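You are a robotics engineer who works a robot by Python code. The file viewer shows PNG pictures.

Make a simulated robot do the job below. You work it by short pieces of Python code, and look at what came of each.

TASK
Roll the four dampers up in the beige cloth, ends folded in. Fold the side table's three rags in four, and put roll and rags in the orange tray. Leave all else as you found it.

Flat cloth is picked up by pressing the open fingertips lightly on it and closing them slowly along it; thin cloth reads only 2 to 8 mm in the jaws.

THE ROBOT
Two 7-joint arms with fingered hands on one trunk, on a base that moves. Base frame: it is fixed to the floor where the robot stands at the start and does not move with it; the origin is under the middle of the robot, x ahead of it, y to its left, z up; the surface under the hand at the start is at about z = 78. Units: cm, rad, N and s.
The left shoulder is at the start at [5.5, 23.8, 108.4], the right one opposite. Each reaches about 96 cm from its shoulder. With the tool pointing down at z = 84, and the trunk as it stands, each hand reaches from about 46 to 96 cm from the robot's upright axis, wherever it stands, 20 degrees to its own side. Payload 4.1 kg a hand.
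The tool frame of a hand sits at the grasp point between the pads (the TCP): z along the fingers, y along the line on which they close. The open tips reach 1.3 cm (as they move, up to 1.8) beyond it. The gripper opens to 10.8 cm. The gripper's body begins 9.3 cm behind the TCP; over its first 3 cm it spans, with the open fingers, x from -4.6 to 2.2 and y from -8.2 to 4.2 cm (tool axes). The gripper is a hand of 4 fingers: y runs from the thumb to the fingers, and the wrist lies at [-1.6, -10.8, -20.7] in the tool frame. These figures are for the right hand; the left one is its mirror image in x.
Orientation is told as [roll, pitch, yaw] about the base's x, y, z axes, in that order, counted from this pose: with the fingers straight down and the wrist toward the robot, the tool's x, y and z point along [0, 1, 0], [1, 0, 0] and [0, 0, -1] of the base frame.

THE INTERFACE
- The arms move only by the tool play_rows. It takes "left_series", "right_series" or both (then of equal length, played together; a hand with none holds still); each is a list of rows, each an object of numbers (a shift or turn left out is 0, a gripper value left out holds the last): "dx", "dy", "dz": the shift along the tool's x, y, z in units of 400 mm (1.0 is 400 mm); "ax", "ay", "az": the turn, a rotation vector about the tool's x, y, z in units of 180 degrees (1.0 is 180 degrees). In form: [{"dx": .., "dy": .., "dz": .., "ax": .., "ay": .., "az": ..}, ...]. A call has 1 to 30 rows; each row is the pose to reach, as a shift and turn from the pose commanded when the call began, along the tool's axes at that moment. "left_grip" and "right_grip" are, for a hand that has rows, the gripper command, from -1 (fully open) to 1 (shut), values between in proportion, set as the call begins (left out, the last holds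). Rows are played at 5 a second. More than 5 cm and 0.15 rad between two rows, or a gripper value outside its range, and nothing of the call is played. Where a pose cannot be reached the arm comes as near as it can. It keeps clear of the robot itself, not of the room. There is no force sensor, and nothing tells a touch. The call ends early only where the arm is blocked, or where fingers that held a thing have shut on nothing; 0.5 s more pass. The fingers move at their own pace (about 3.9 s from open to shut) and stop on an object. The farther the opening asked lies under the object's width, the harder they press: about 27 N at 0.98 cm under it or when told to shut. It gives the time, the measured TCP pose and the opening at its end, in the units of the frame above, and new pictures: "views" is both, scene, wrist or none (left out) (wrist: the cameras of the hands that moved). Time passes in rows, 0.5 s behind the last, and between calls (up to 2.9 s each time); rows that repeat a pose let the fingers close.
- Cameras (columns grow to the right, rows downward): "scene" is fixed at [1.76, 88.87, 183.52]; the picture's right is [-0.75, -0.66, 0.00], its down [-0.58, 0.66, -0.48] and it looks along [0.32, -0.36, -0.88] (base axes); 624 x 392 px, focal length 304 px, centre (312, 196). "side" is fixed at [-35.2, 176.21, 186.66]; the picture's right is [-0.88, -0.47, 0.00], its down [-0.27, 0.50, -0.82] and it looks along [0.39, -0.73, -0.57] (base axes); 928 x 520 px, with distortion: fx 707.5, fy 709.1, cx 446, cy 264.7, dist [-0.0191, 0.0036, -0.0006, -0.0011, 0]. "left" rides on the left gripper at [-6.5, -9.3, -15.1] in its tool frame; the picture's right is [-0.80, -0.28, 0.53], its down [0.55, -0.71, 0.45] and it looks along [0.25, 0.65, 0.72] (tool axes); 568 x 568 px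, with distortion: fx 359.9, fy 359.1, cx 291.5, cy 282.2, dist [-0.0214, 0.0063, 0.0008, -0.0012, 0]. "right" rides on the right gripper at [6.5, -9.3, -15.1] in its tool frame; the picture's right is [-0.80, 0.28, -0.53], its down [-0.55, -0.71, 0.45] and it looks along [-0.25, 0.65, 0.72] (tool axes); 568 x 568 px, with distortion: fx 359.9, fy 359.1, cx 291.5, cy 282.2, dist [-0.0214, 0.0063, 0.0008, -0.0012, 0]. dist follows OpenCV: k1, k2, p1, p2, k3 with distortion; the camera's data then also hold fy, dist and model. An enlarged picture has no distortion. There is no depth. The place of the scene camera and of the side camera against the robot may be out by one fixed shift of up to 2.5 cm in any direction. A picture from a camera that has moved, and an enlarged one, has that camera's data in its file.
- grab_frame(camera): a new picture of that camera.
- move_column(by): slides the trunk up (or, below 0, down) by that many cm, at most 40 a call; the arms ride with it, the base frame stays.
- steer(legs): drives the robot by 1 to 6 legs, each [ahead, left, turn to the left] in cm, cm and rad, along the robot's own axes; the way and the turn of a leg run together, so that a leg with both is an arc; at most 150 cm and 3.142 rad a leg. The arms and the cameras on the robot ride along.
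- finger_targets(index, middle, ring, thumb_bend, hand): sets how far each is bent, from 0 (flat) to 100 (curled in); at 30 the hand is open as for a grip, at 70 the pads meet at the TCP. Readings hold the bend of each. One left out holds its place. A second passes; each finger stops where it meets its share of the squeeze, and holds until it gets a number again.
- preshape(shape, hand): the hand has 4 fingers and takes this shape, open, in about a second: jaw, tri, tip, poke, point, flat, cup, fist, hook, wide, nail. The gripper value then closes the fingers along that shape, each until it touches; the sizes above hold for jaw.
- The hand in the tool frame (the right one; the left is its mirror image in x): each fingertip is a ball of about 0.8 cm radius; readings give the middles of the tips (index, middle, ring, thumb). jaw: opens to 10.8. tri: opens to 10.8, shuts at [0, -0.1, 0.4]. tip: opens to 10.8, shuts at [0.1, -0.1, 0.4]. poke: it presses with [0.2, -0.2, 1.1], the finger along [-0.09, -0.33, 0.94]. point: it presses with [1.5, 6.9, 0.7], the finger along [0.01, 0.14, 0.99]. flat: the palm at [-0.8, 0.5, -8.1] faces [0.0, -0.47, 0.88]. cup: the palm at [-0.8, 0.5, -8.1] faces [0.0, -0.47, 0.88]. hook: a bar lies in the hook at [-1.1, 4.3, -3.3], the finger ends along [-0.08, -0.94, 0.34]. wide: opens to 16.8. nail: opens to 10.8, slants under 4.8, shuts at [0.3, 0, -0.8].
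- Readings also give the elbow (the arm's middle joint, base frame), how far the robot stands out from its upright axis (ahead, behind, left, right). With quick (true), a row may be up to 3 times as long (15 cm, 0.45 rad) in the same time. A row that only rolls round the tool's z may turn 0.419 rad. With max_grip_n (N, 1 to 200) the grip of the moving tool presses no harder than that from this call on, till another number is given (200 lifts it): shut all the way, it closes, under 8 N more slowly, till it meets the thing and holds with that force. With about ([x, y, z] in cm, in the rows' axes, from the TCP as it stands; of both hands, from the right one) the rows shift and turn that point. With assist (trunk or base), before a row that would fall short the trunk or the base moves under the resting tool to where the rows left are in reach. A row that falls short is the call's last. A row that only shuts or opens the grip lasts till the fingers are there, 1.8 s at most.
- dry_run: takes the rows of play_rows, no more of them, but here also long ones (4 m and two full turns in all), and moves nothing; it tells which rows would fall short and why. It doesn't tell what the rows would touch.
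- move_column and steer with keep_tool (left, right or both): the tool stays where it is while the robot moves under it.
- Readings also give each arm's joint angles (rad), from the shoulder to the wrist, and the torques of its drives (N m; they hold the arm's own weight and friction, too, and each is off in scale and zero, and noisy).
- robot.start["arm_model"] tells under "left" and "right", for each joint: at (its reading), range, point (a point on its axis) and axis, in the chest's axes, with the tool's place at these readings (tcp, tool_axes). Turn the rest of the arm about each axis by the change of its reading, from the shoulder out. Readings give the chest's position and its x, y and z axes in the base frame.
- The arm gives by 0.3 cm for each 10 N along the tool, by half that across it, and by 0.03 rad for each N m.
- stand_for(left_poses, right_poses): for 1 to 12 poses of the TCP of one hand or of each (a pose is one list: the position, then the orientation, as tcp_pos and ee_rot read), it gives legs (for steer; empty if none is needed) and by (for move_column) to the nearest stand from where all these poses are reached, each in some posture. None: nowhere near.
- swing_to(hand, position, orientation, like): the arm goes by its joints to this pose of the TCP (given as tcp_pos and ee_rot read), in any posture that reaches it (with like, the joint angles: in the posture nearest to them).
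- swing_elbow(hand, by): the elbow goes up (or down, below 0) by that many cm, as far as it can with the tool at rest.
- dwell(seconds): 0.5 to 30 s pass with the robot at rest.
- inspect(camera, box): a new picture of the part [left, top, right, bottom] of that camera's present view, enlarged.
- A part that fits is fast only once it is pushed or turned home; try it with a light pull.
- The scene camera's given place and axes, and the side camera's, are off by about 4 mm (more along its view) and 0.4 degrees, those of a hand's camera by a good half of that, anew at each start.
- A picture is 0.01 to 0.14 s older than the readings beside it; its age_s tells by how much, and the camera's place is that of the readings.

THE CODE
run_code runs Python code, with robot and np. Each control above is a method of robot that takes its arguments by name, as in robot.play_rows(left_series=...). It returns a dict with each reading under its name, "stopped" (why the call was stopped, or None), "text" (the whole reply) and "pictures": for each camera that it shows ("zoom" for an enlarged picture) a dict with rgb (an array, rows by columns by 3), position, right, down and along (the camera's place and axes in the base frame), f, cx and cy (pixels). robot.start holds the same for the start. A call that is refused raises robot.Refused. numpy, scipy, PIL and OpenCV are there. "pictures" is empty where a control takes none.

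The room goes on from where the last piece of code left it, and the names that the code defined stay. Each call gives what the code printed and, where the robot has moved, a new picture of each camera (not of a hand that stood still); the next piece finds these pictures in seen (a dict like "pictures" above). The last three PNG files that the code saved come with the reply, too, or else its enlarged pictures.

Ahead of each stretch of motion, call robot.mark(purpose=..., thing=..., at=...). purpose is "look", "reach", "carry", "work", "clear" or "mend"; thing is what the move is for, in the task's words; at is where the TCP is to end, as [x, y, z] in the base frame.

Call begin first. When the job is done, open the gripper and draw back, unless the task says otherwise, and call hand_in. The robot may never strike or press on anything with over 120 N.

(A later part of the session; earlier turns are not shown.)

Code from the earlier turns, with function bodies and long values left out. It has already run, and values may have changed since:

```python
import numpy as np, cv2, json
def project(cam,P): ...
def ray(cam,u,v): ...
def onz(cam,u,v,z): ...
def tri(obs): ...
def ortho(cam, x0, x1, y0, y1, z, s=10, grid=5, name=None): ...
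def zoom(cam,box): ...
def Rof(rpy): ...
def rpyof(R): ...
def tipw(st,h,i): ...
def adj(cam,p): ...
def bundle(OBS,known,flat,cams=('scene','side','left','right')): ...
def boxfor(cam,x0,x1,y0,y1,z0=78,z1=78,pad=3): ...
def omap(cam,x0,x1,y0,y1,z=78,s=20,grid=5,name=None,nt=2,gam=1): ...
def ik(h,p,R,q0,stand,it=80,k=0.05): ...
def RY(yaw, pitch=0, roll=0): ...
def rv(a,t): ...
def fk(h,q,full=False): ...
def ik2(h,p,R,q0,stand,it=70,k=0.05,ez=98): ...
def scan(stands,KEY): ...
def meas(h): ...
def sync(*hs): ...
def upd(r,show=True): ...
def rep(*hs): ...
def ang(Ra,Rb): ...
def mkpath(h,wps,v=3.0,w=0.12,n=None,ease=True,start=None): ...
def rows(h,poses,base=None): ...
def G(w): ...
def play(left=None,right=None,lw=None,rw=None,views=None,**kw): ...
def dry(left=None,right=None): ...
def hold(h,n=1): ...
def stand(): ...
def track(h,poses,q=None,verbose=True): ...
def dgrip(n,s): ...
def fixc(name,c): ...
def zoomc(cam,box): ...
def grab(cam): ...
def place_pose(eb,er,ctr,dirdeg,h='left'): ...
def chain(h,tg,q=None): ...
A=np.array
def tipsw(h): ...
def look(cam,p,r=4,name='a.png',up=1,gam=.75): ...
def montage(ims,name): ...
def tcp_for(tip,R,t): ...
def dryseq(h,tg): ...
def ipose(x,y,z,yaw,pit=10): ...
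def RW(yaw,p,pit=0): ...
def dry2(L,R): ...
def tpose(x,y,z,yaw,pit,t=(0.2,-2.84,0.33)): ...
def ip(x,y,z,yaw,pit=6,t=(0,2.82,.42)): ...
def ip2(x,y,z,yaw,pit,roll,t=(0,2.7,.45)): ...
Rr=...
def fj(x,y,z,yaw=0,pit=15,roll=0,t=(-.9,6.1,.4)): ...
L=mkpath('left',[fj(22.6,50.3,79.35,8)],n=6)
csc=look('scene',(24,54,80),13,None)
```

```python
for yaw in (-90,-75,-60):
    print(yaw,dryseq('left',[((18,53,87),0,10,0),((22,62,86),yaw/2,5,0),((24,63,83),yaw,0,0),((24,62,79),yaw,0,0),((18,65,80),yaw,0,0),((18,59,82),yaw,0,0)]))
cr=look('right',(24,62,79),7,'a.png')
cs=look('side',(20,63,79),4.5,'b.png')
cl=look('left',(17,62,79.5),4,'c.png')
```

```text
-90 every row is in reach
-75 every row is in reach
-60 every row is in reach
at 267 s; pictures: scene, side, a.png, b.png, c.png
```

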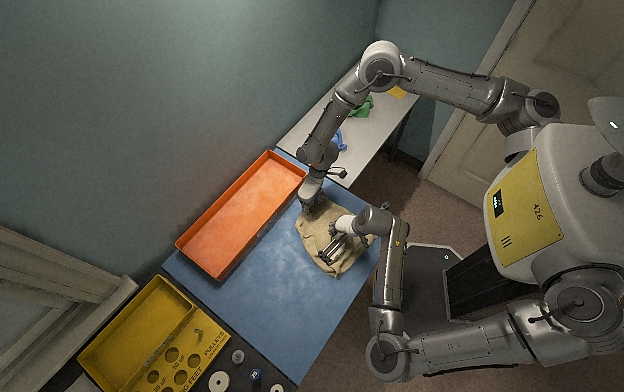

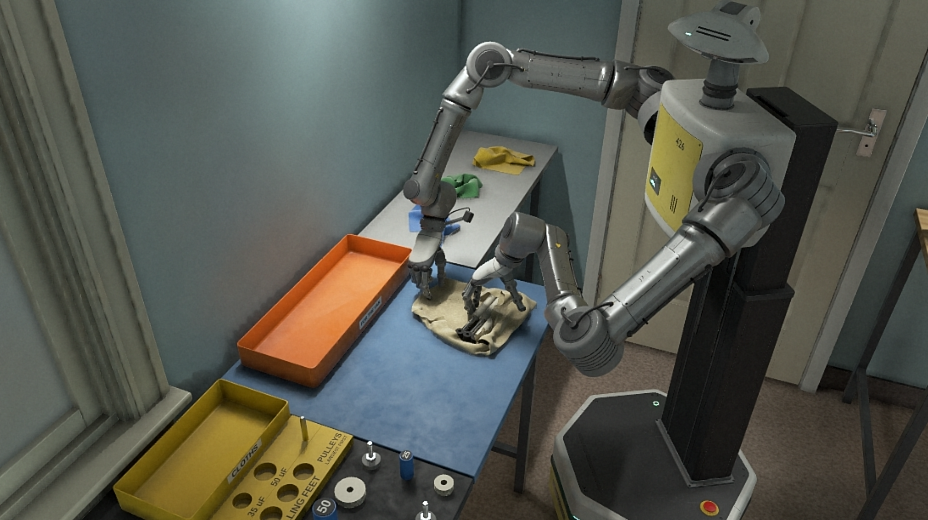

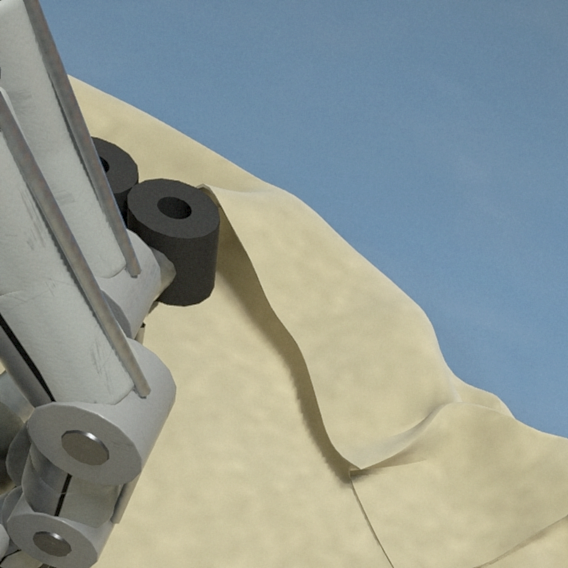

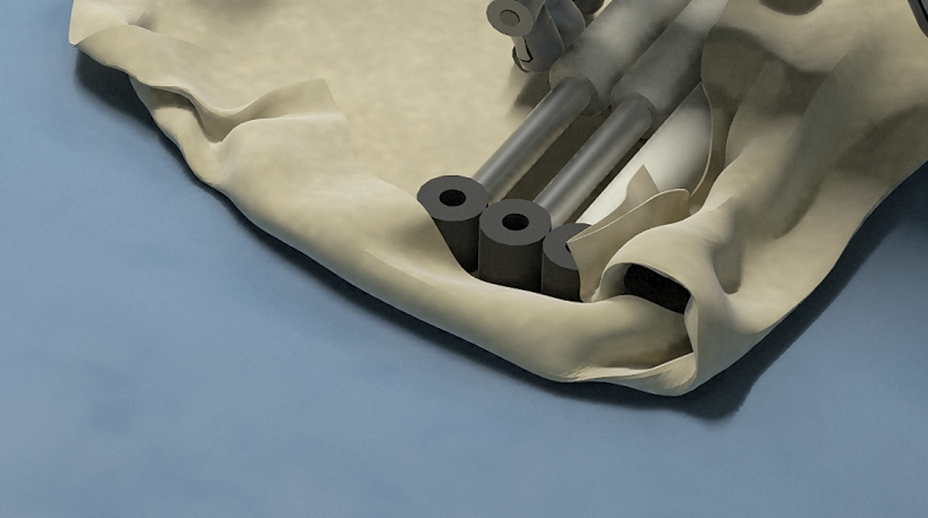

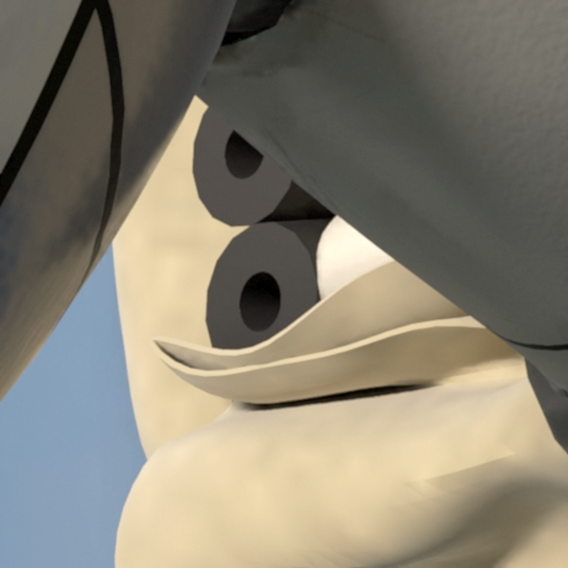

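```python
print('edge at eye',tri([(cr,214,192),(cs,420,197)]))
print('eye4 top',tri([(cr,174,207),(cs,452,197)]))
print('eye3 top',tri([(cl,245,152),(cs,515,221)]))
print('flap corner',tri([(cl,153,341),(cs,567,243)]))
print('pleat',tri([(cr,350,472),(cs,322,78)]))
def curve_match(c1,pts1,c2,pts2):
    P2=np.array(pts2,float);t=np.linspace(0,len(P2)-1,60)
    Q=np.c_[np.interp(t,np.arange(len(P2)),P2[:,0]),np.interp(t,np.arange(len(P2)),P2[:,1])]
    for u,v in pts1:
        best=min((tri([(c1,u,v),(c2,a,b)]) for a,b in Q),key=lambda r:r[1].sum())
        print(np.round(best[0],2),np.round(best[1],2))
curve_match(cr,[(230,222),(250,262),(272,305),(298,345),(315,410),(335,455)],cs,[(420,197),(390,185),(355,160),(348,120),(330,105),(325,80)])
```

```text
edge at eye (array([21.81, 62.43, 80.28]), array([0.02, 0.02]))
eye4 top (array([21.18, 61.67, 79.97]), array([0., 0.]))
eye3 top (array([18.96, 61.89, 80.06]), array([0.07, 0.07]))
flap corner (array([16.74, 63.03, 80.98]), array([0.06, 0.06]))
pleat (array([27.59, 57.43, 78.93]), array([0.15, 0.15]))
[22.36 62.08 79.96] [0.01 0.01]
[23.11 61.6  79.54] [0.02 0.02]
[23.99 60.99 79.16] [0.01 0.01]
[24.96 60.4  78.91] [0.02 0.02]
[26.03 58.9  78.68] [0. 0.]
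[26.91 58.08 78.44] [0.01 0.01]
at 267 s; pictures: none, as the robot has not moved
```

```python
robot.mark(purpose='mend',thing='beige cloth: lift the left end fold back over the dampers',at=list(ip(23.35,62.3,79.0,-90,15)[0]))
L=mkpath('left',[fj(23.4,50.4,80.3,8),fj(24,51.5,85,0,12),(A([19.5,56,87.5]),RY(-20,10))],v=2.5)
r=play(L)
upd(robot.preshape(shape='tip',hand='left'))
L=mkpath('left',[(A([22.5,60.5,86]),RY(-65,12)),ip(23.15,59.3,82.5,-90,15),ip(23.15,59.3,79.05,-90,15)],v=2.2)
r=play(L,lw=4.2)
rep('left');print(tipsw('left'))
cr=look('right',(23,61,79.5),5,'a.png');cl=look('left',(21,62,79.5),6,'b.png')
```

```text
left [23.11 61.89 80.16] cmd [23.15 61.92 80.19] rpy [ -0.29  15.01 -90.01] w 3.88 elb [-6.9, 78.1, 111.5] 
   tips [[-0.03, 2.95, 0.48], [1.0, -0.36, -5.11], [2.7, -0.78, -5.99], [0.16, -2.86, 0.32]] 
   q [1.161, 0.497, -1.326, 1.518, 1.583, -1.201, -1.031] tq [23.47, 5.02, 7.27, 3.36, -0.7, 0.36, 0.03]
[array([23.08, 59.16, 78.93]), array([23.27, 64.74, 80.59])]
at 273 s; pictures: scene, left, side, a.png, b.png
```

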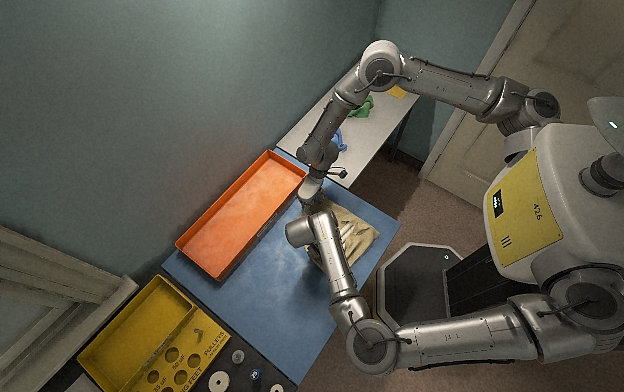

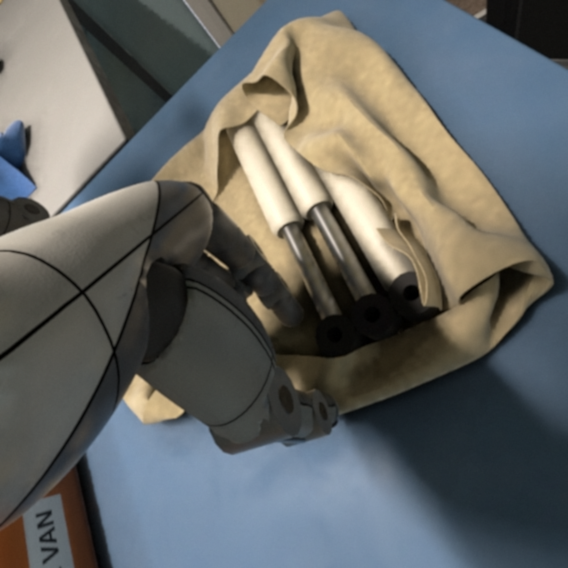

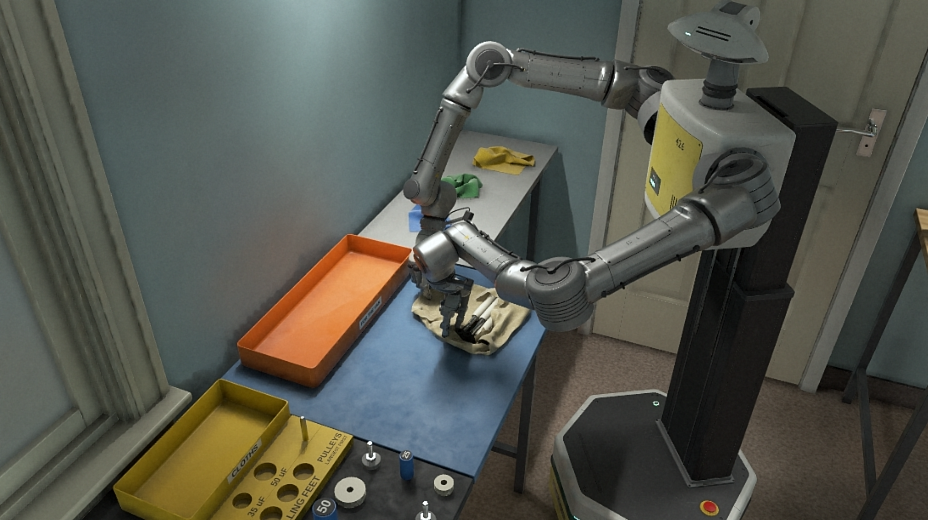

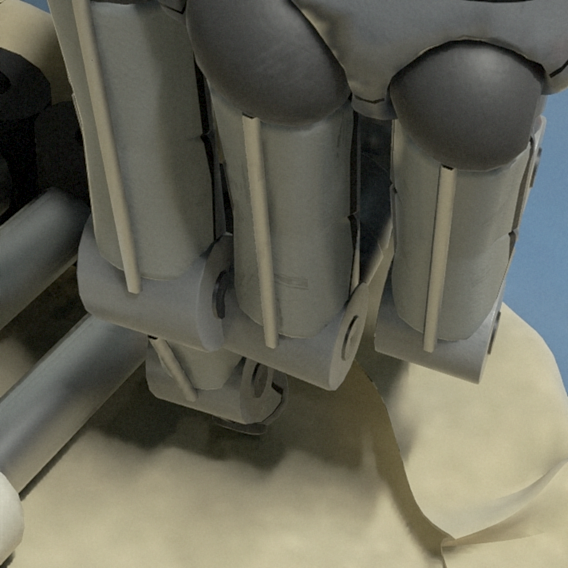

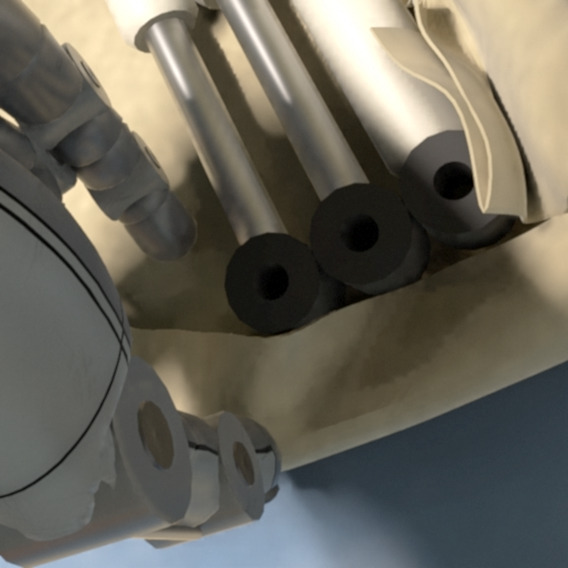

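```python
L=mkpath('left',[ip(23.35,60.6,79.17,-90,15),ip(23.45,62.5,79.2,-90,15)],v=.6)
r=play(L)
rep('left');print(tipsw('left'))
cl=look('left',(22,62.5,79.5),5,'b.png');cs=look('side',(20,63,79),5,'a.png')
```

```text
left [23.45 65.1  80.3 ] cmd [23.45 65.12 80.34] rpy [ -0.17  15.01 -89.9 ] w 3.88 elb [-7.39, 78.7, 111.8] 
   tips [[-0.03, 2.95, 0.48], [1.0, -0.36, -5.11], [2.7, -0.78, -5.99], [0.16, -2.86, 0.32]] 
   q [1.161, 0.518, -1.306, 1.459, 1.616, -1.223, -1.115] tq [24.42, 6.16, 7.09, 2.71, -0.74, 0.18, 0.09]
[array([23.42, 62.37, 79.07]), array([23.6 , 67.95, 80.73])]
at 275 s; pictures: scene, right, left, side, b.png, a.png
```

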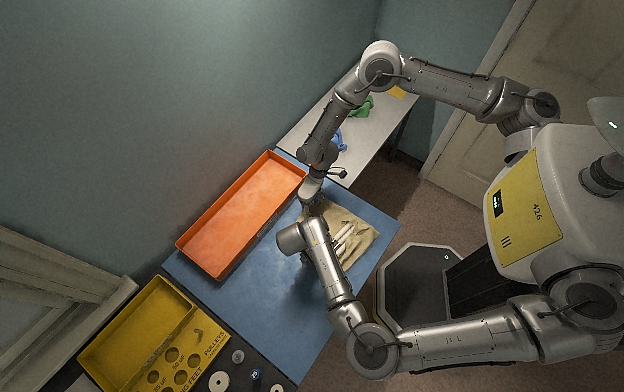

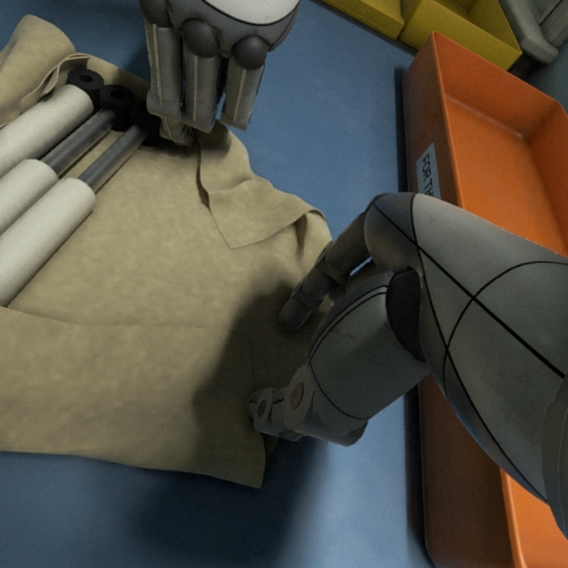

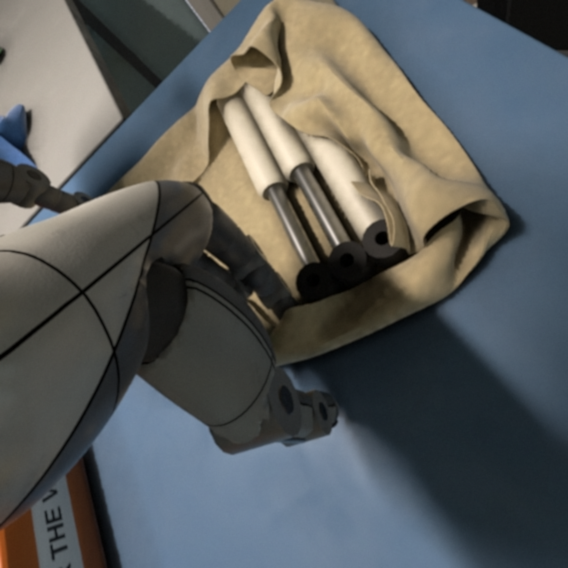

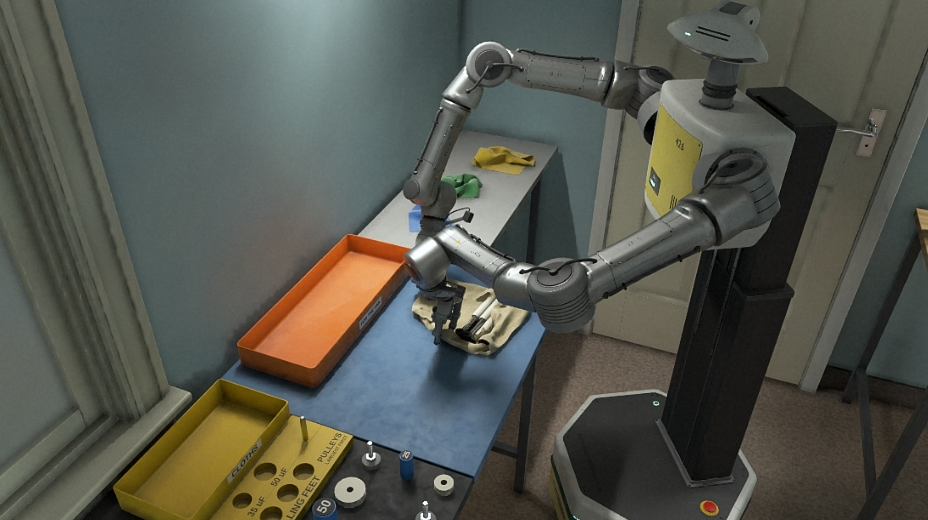

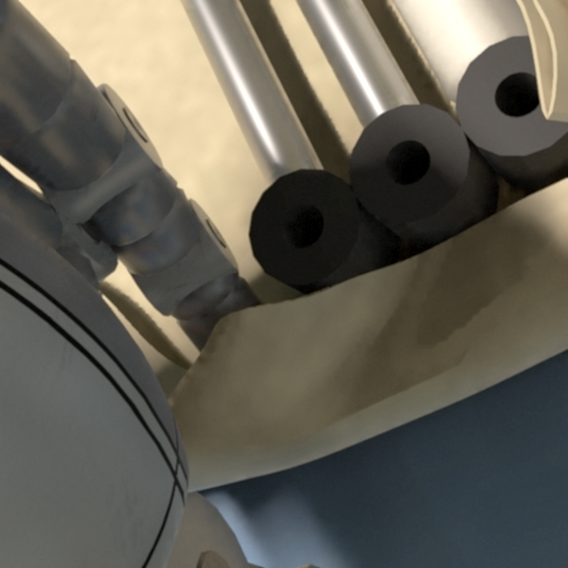

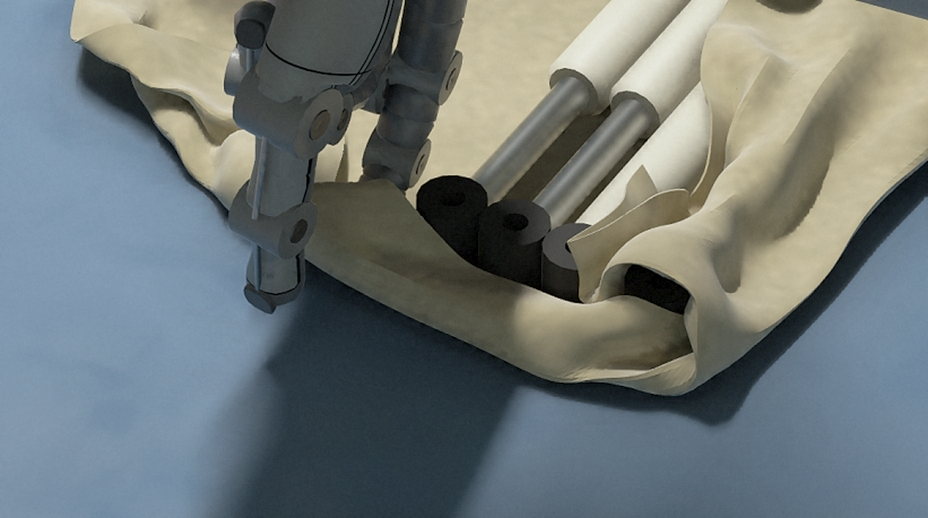

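```python
L=mkpath('left',[ip(23.4,63.6,79.6,-90,10),ip(22.3,64.2,79.95,-90,6),ip(18.6,64.3,80.05,-90,5)],v=.7)
r=play(L)
rep('left');print(tipsw('left'))
cl=look('left',(18,63,80),5,'b.png');cs=look('side',(20,63,79),5,'a.png');cr=look('right',(19,62,80),6,'c.png')
```

```text
left [18.65 67.03 80.65] cmd [18.6  67.07 80.71] rpy [ -0.23   5.21 -90.01] w 3.88 elb [-12.7, 82.0, 111.1] 
   tips [[-0.03, 2.95, 0.48], [1.0, -0.36, -5.11], [2.7, -0.78, -5.99], [0.16, -2.86, 0.32]] 
   q [1.072, 0.658, -1.22, 1.545, 1.766, -1.223, -1.244] tq [23.13, 6.61, 7.33, 3.49, -0.31, 0.2, 0.02]
[array([18.62, 64.14, 79.9 ]), array([18.81, 69.91, 80.59])]
at 278 s; pictures: scene, left, side, b.png, a.png, c.png
```

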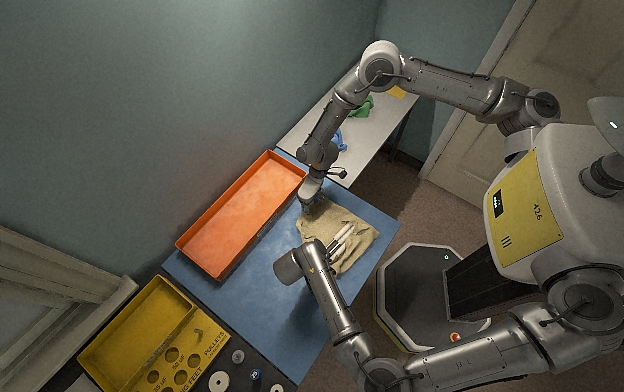

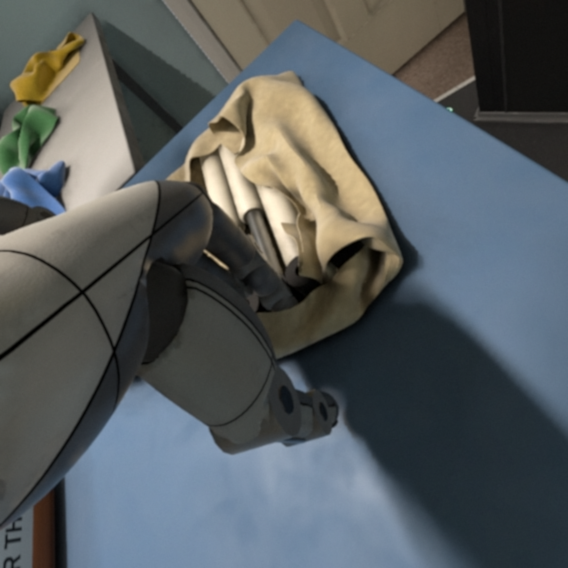

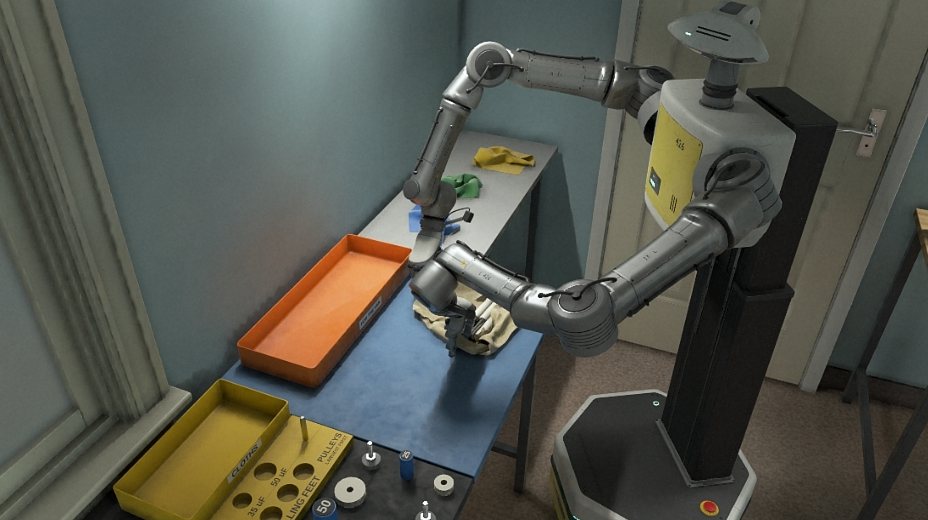

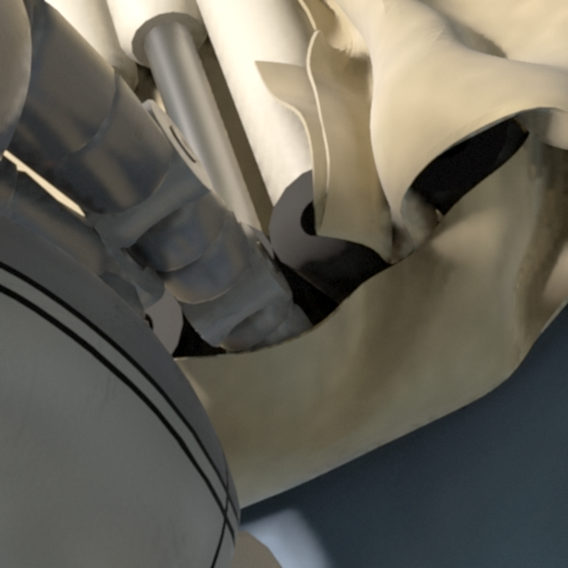

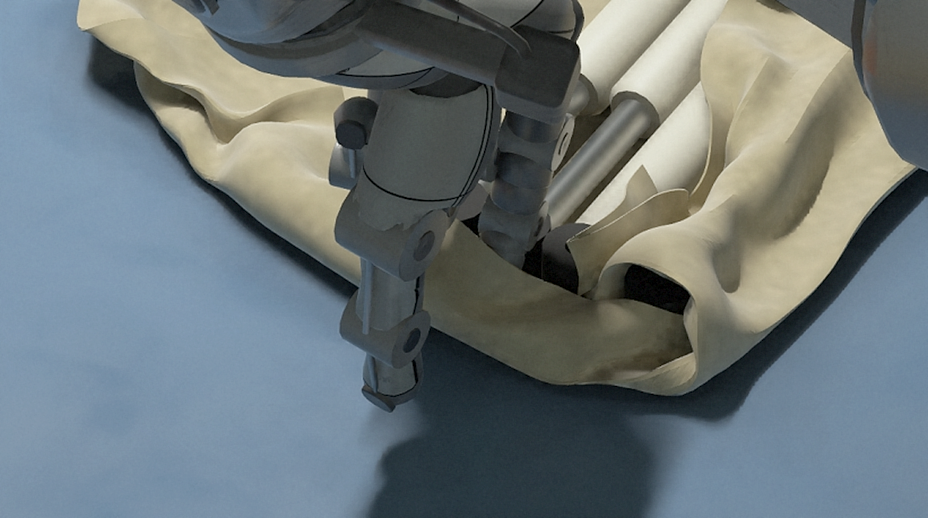

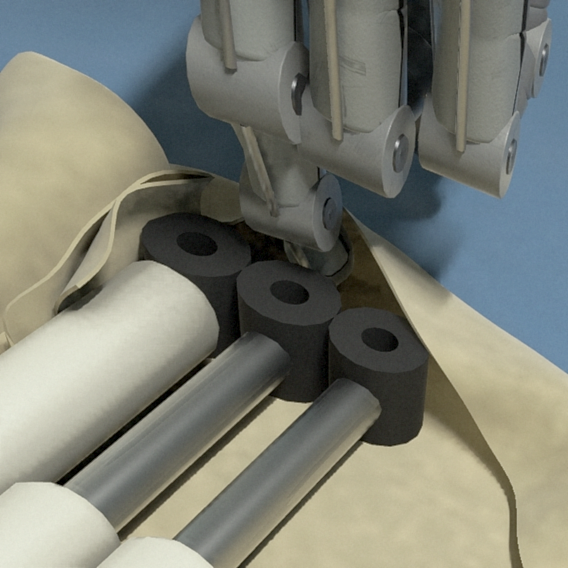

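```python
L=mkpath('left',[ip(18.6,64.6,80.05,-90,5,t=(0,.55,.4))],n=8,ease=False)
L+=hold('left',0) if False else [L[-1]]
r=play(L,lw=0,max_grip_n=15)
rep('left');print(tipsw('left'))
cl=look('left',(18,64,80),4,'b.png');cs=look('side',(16,56,80),8,'a.png');cr=look('right',(17,55,80),9,'c.png')
```

```text
left [18.62 65.04 80.49] cmd [18.6  65.11 80.5 ] rpy [ -0.11   5.21 -90.01] w 0.0 elb [-12.4, 81.7, 110.7] 
   tips [[-0.16, 0.42, 0.48], [0.91, -0.44, -5.73], [2.7, -0.73, -6.46], [-0.14, -0.81, 0.36]] 
   q [1.068, 0.644, -1.23, 1.583, 1.74, -1.204, -1.196] tq [22.71, 6.26, 7.44, 2.76, -0.26, 0.23, -0.02]
[array([18.46, 64.67, 79.97]), array([18.48, 65.88, 80.21])]
at 281 s; pictures: scene, left, side, b.png, a.png, c.png
```

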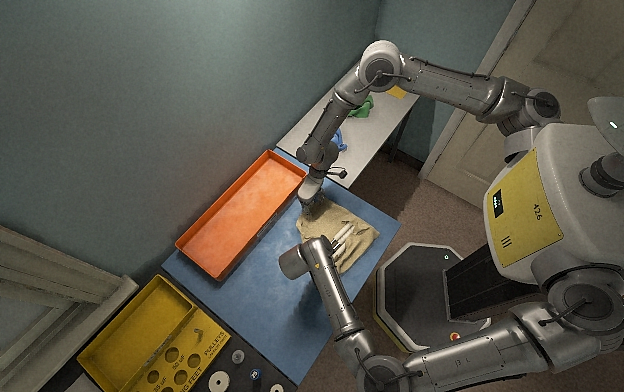

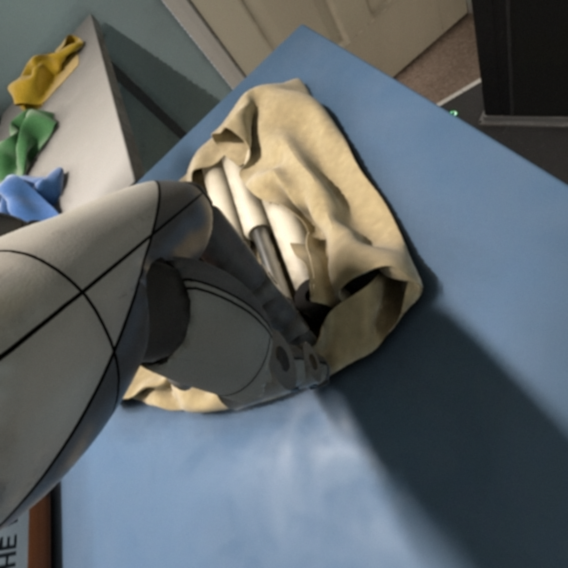

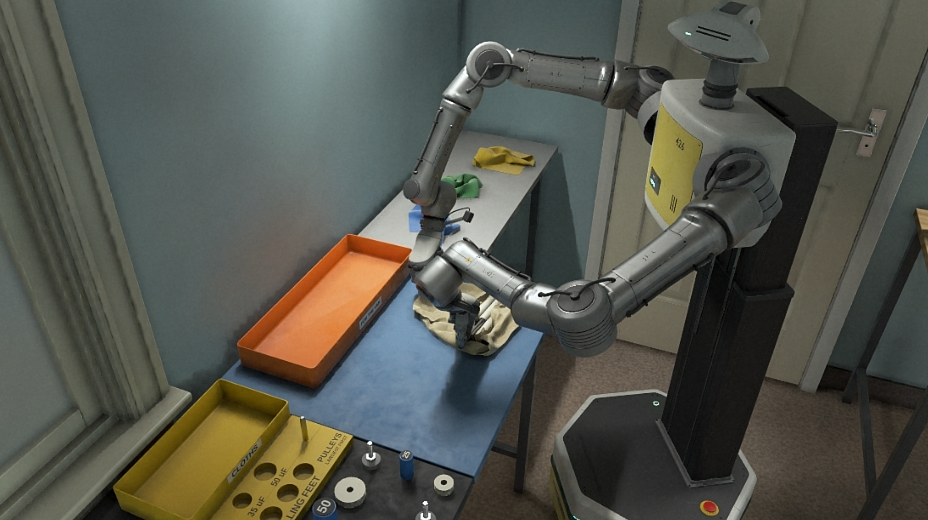

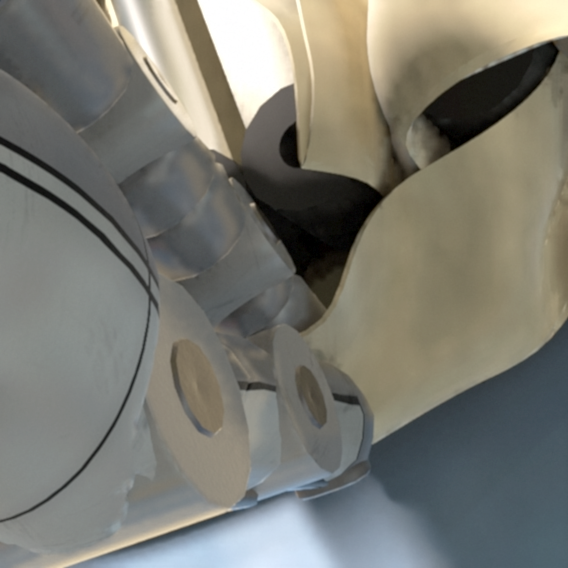

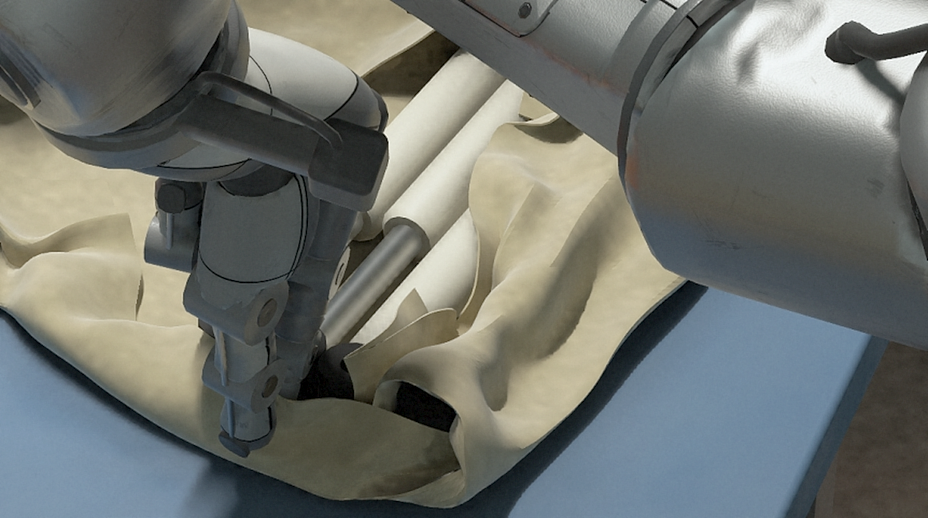

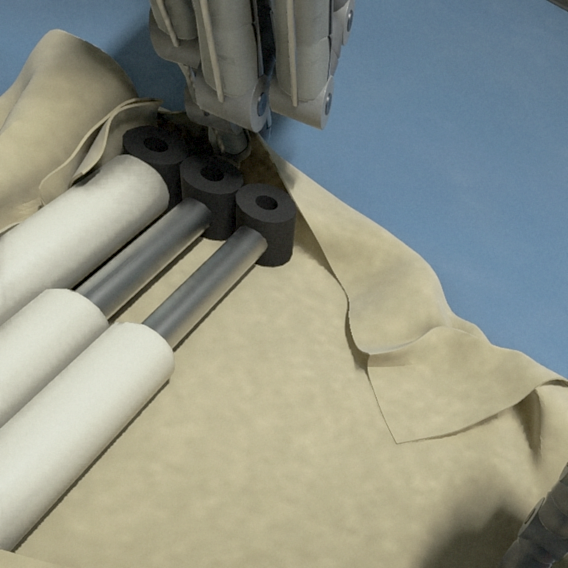

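```python
cl=look('left',(16,53,80),7,'b.png');cs=look('side',(16,54,80),6,'a.png');cr=look('right',(15,54,80),8,'c.png')
```

```text
at 282 s; pictures: b.png, a.png, c.png
```

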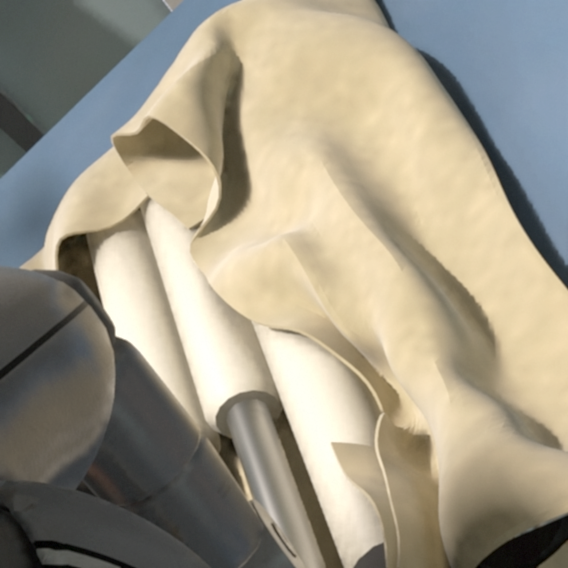

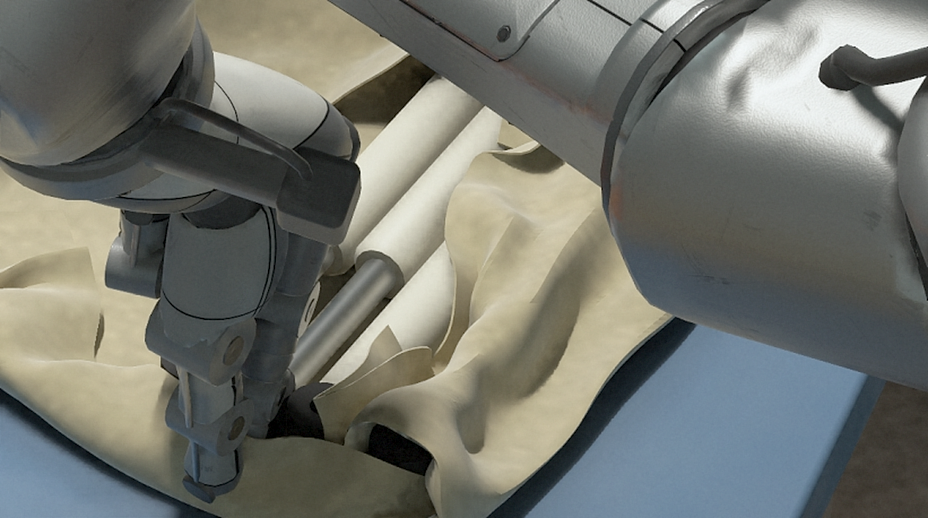

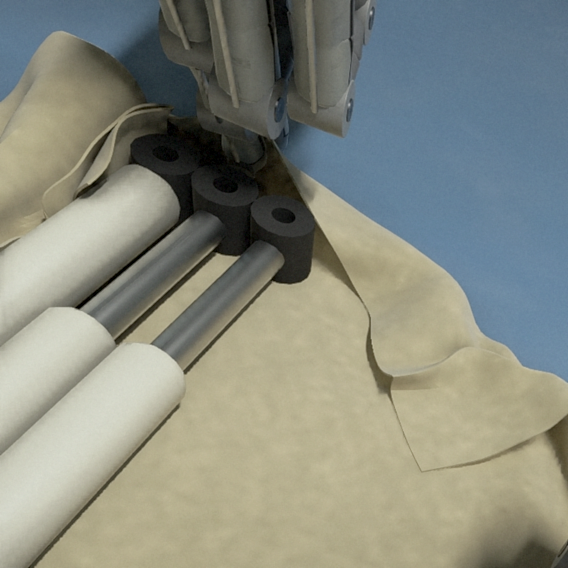

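```python
sideedge=[(432,352),(443,345),(453,315),(456,280),(448,248),(446,215),(455,187),(475,158),(497,150),(520,152),(540,143)]
curve_match(cl,[(385,412),(368,380),(335,352),(295,331),(255,322),(222,297),(202,268),(192,238),(205,220),(218,180)],cs,sideedge)
print('strip corner',tri([(cl,332,443),(cs,388,326)]))
print('left hump',tri([(cl,383,412),(cs,431,350)]))
csc=look('scene',(16,52,80),10,None);ortho(csc,8,28,38,68,80.3,30,2,'a.png')
```

```text
[15.31 58.13 79.84] [0.03 0.03]
[15.35 56.96 79.68] [0.02 0.02]
[15.67 55.82 79.93] [0.01 0.01]
[16.23 54.74 80.24] [0.02 0.02]
[17.16 53.07 79.77] [0. 0.]
[17.42 52.55 80.57] [0.03 0.03]
[17.49 51.58 80.94] [0.01 0.01]
[18.11 47.18 78.81] [0. 0.]
[17.66 46.17 78.33] [0. 0.]
[15.77 51.24 82.36] [0. 0.]
strip corner (array([16.37, 59.02, 81.04]), array([0.05, 0.05]))
left hump (array([15.33, 58.17, 79.93]), array([0.04, 0.04]))
at 282 s; pictures: a.png
```

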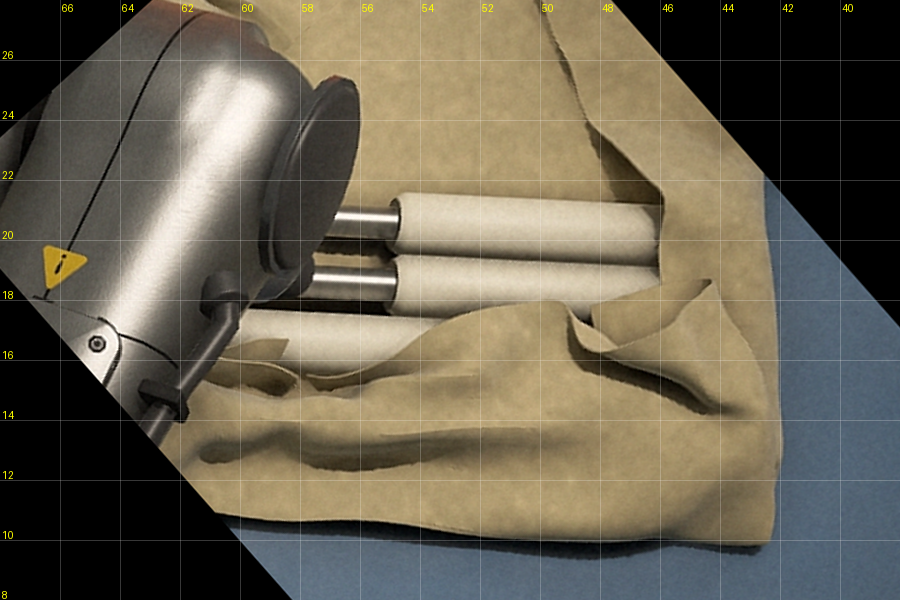

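```python
csc=look('scene',(16.5,47,81),4,'a.png',up=2);cl=look('left',(16.5,47,81),4,'b.png')
```

```text
at 282 s; pictures: a.png, b.png
```

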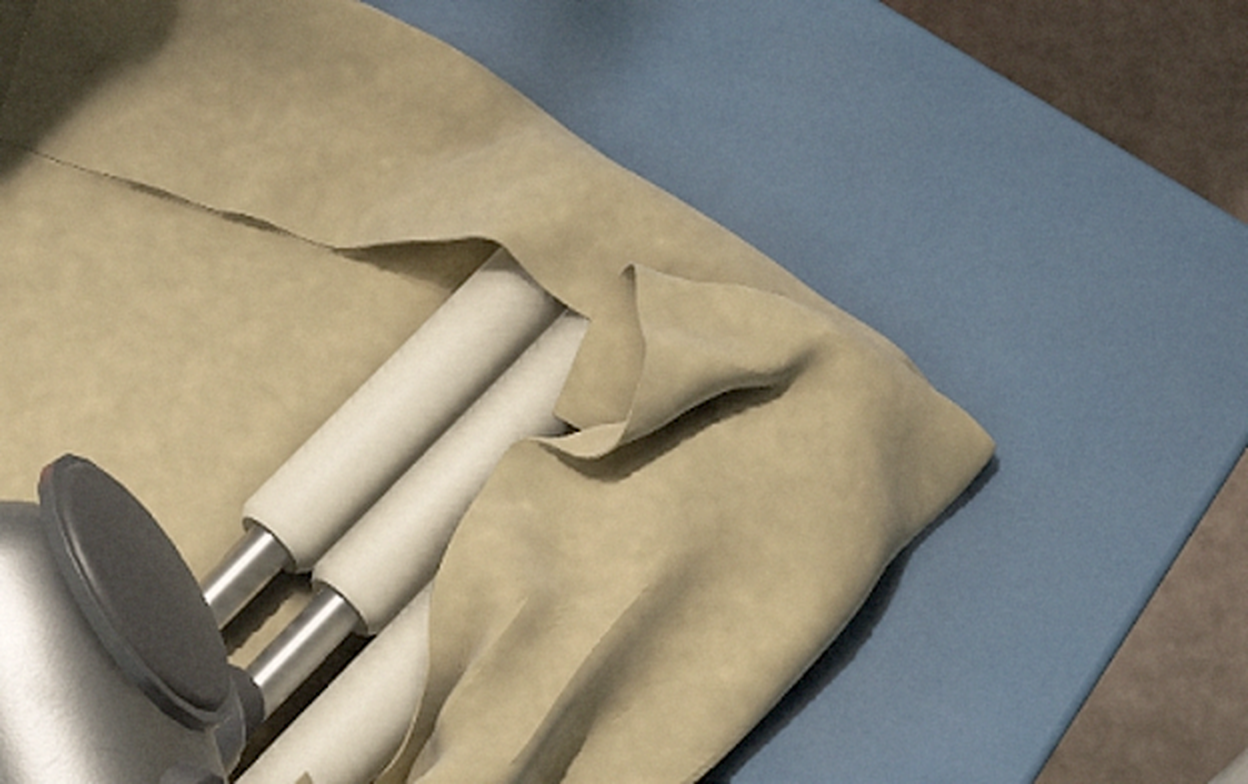

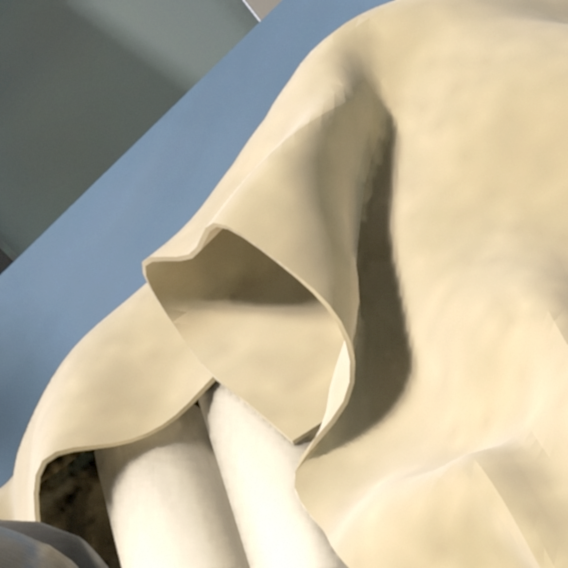

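```python
print('fold corner',tri([(csc,632/2,266/2),(cl,143,263)]))
print('strip corner',tri([(csc,556/2,417/2),(cl,293,443)]))
rim=[(632,266),(637,310),(645,350),(632,400),(620,447),(590,460),(555,450),(525,440),(490,475),(460,525),(440,570),(430,610),(425,690)]
curve_match(cl,[(190,257),(215,226),(270,258),(325,305),(353,360),(335,415),(300,468),(305,510),(335,550)],csc,[(a/2,b/2) for a,b in rim])
print(dryseq('right',[((33,49,84),80,5,8),((22,46,87),45,5,0),((17,46,81.5),20,10,0),((13,47,87),20,0,0),((22.5,46,82),20,30,0)]))
```

```text
fold corner (array([18.31, 44.82, 81.53]), array([0.08, 0.08]))
strip corner (array([17.75, 48.12, 79.73]), array([0.03, 0.03]))
[17.47 45.79 81.64] [0.01 0.01]
[16.71 46.85 82.31] [0.01 0.01]
[16.01 49.63 83.01] [0. 0.]
[16.09 48.14 81.11] [0.01 0.01]
[16.5  47.05 79.45] [0.01 0.01]
[17.75 44.28 77.07] [0.02 0.02]
[16.48 54.78 83.88] [0. 0.]
[17.19 53.07 82.21] [0. 0.]
[18.07 49.88 79.11] [0. 0.]
every row is in reach
at 282 s; pictures: scene, side
```

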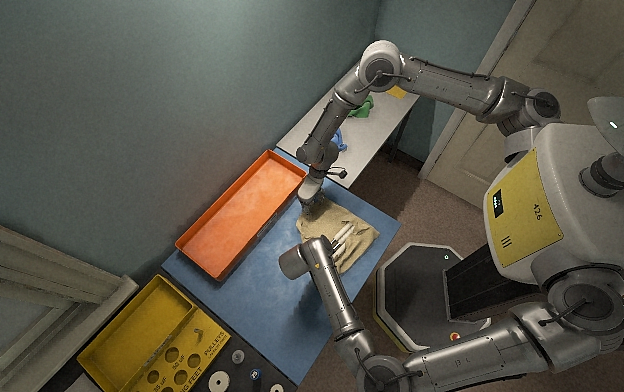

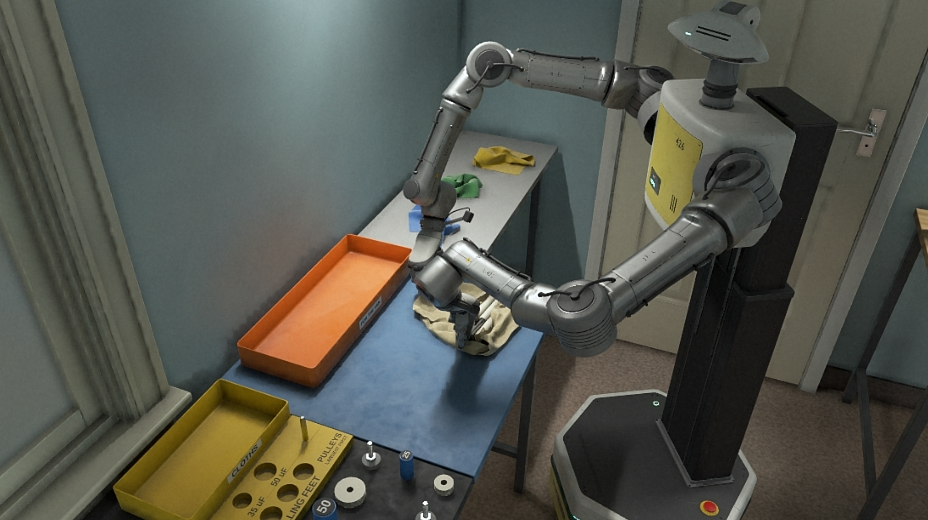

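```python
Rg=RY(10,8);pg=A([16.7,45.6,81.85])
robot.mark(purpose='reach',thing='beige cloth: right corner of the near flap',at=list(pg))
Rr=mkpath('right',[ip2(34,52,82,83,6,9),(A([25,45.5,87]),RY(45,6,3)),(pg+A([0.3,0,3.2]),Rg),(pg,Rg)],v=2.6)
r=play(right=Rr)
rep('right');print(tipsw('right'))
cl=look('left',(16.5,46.5,81),4.5,'b.png');cr=look('right',(16.5,46.5,81),4.5,'a.png')
```

```text
right [16.73 45.44 81.68] cmd [16.7  45.6  81.85] rpy [ 0.17  7.91 10.03] w 3.75 elb [31.6, 28.4, 124.1] 
   tips [[-0.01, 2.81, 0.51], [-0.88, -0.39, -5.07], [-2.65, -0.68, -5.99], [-0.23, -2.77, 0.32]] 
   q [1.524, 0.559, -1.885, 2.054, -2.238, 1.388, -0.689] tq [20.98, 7.51, 8.66, 2.44, 0.5, 0.46, -0.26]
[array([19.4 , 45.9 , 80.79]), array([14.02, 44.73, 81.74])]
at 287 s; pictures: scene, right, side, b.png, a.png
```

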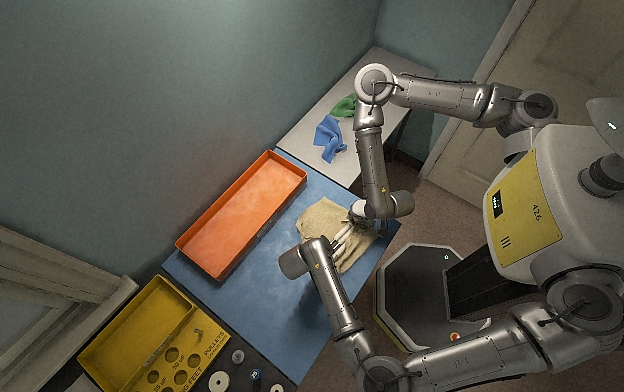

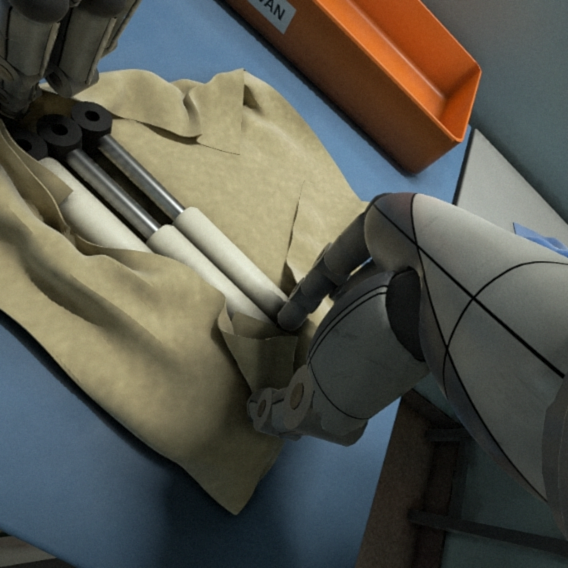

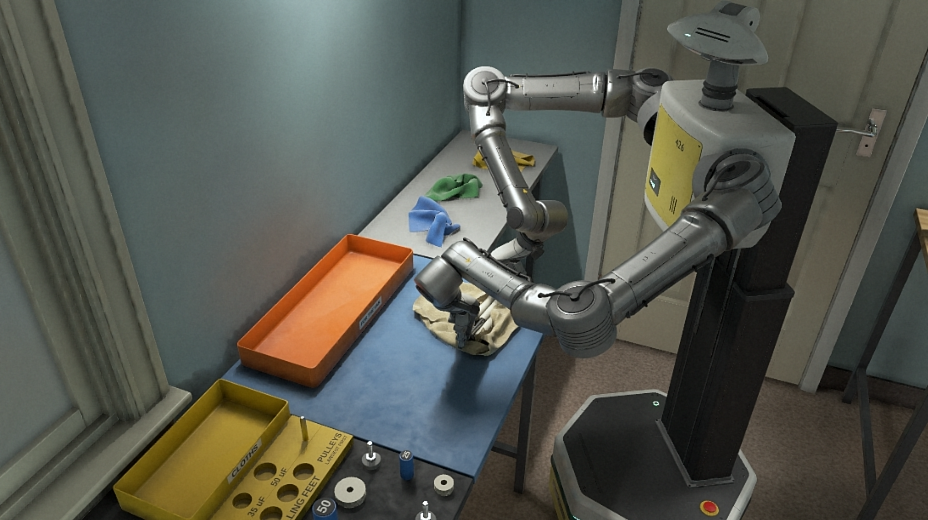

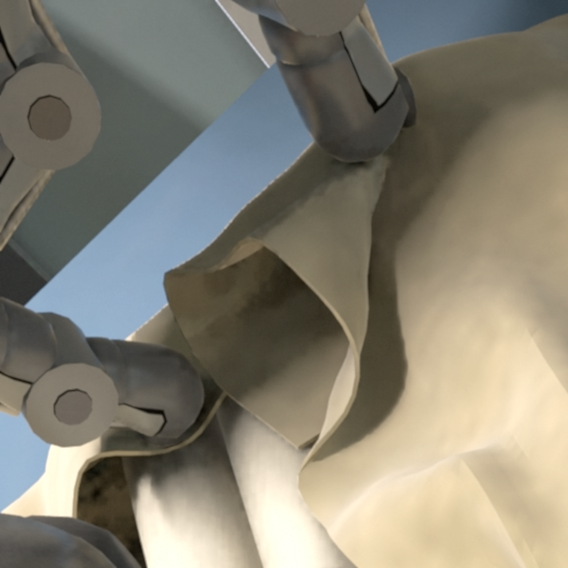

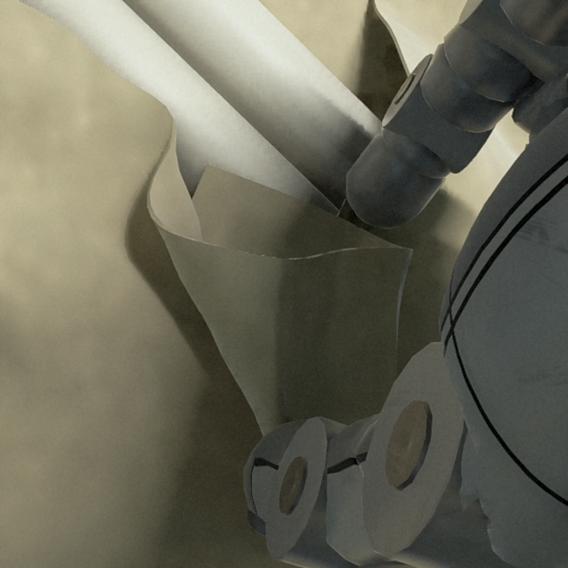

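```python
robot.mark(purpose='work',thing='beige cloth: lift the near flap off the dampers',at=[13.5,45.3,89])
Rr=mkpath('right',[ip2(17.4,45.4,81.35,10,22,0,t=(.17,.65,.39))],n=8,ease=False);Rr+=[Rr[-1]]
r=play(right=Rr,rw=0,max_grip_n=15)
rep('right')
cl=look('left',(16.5,46.5,81),4.5,'b.png');cr=look('right',(16.5,46.5,81),4.5,'a.png')
```

```text
right [17.09 44.96 81.76] cmd [16.98 45.15 81.96] rpy [ 0.11 21.72 10.08] w 0.0 elb [33.4, 23.5, 124.8] 
   tips [[0.21, 0.39, 0.42], [-0.94, -0.42, -5.54], [-2.68, -0.75, -6.38], [0.04, -0.87, 0.54]] 
   q [1.501, 0.696, -1.859, 1.967, -2.035, 1.147, -0.962] tq [21.32, 7.7, 8.9, 2.78, 0.54, 0.1, -0.26]
at 289 s; pictures: scene, right, side, b.png, a.png
```

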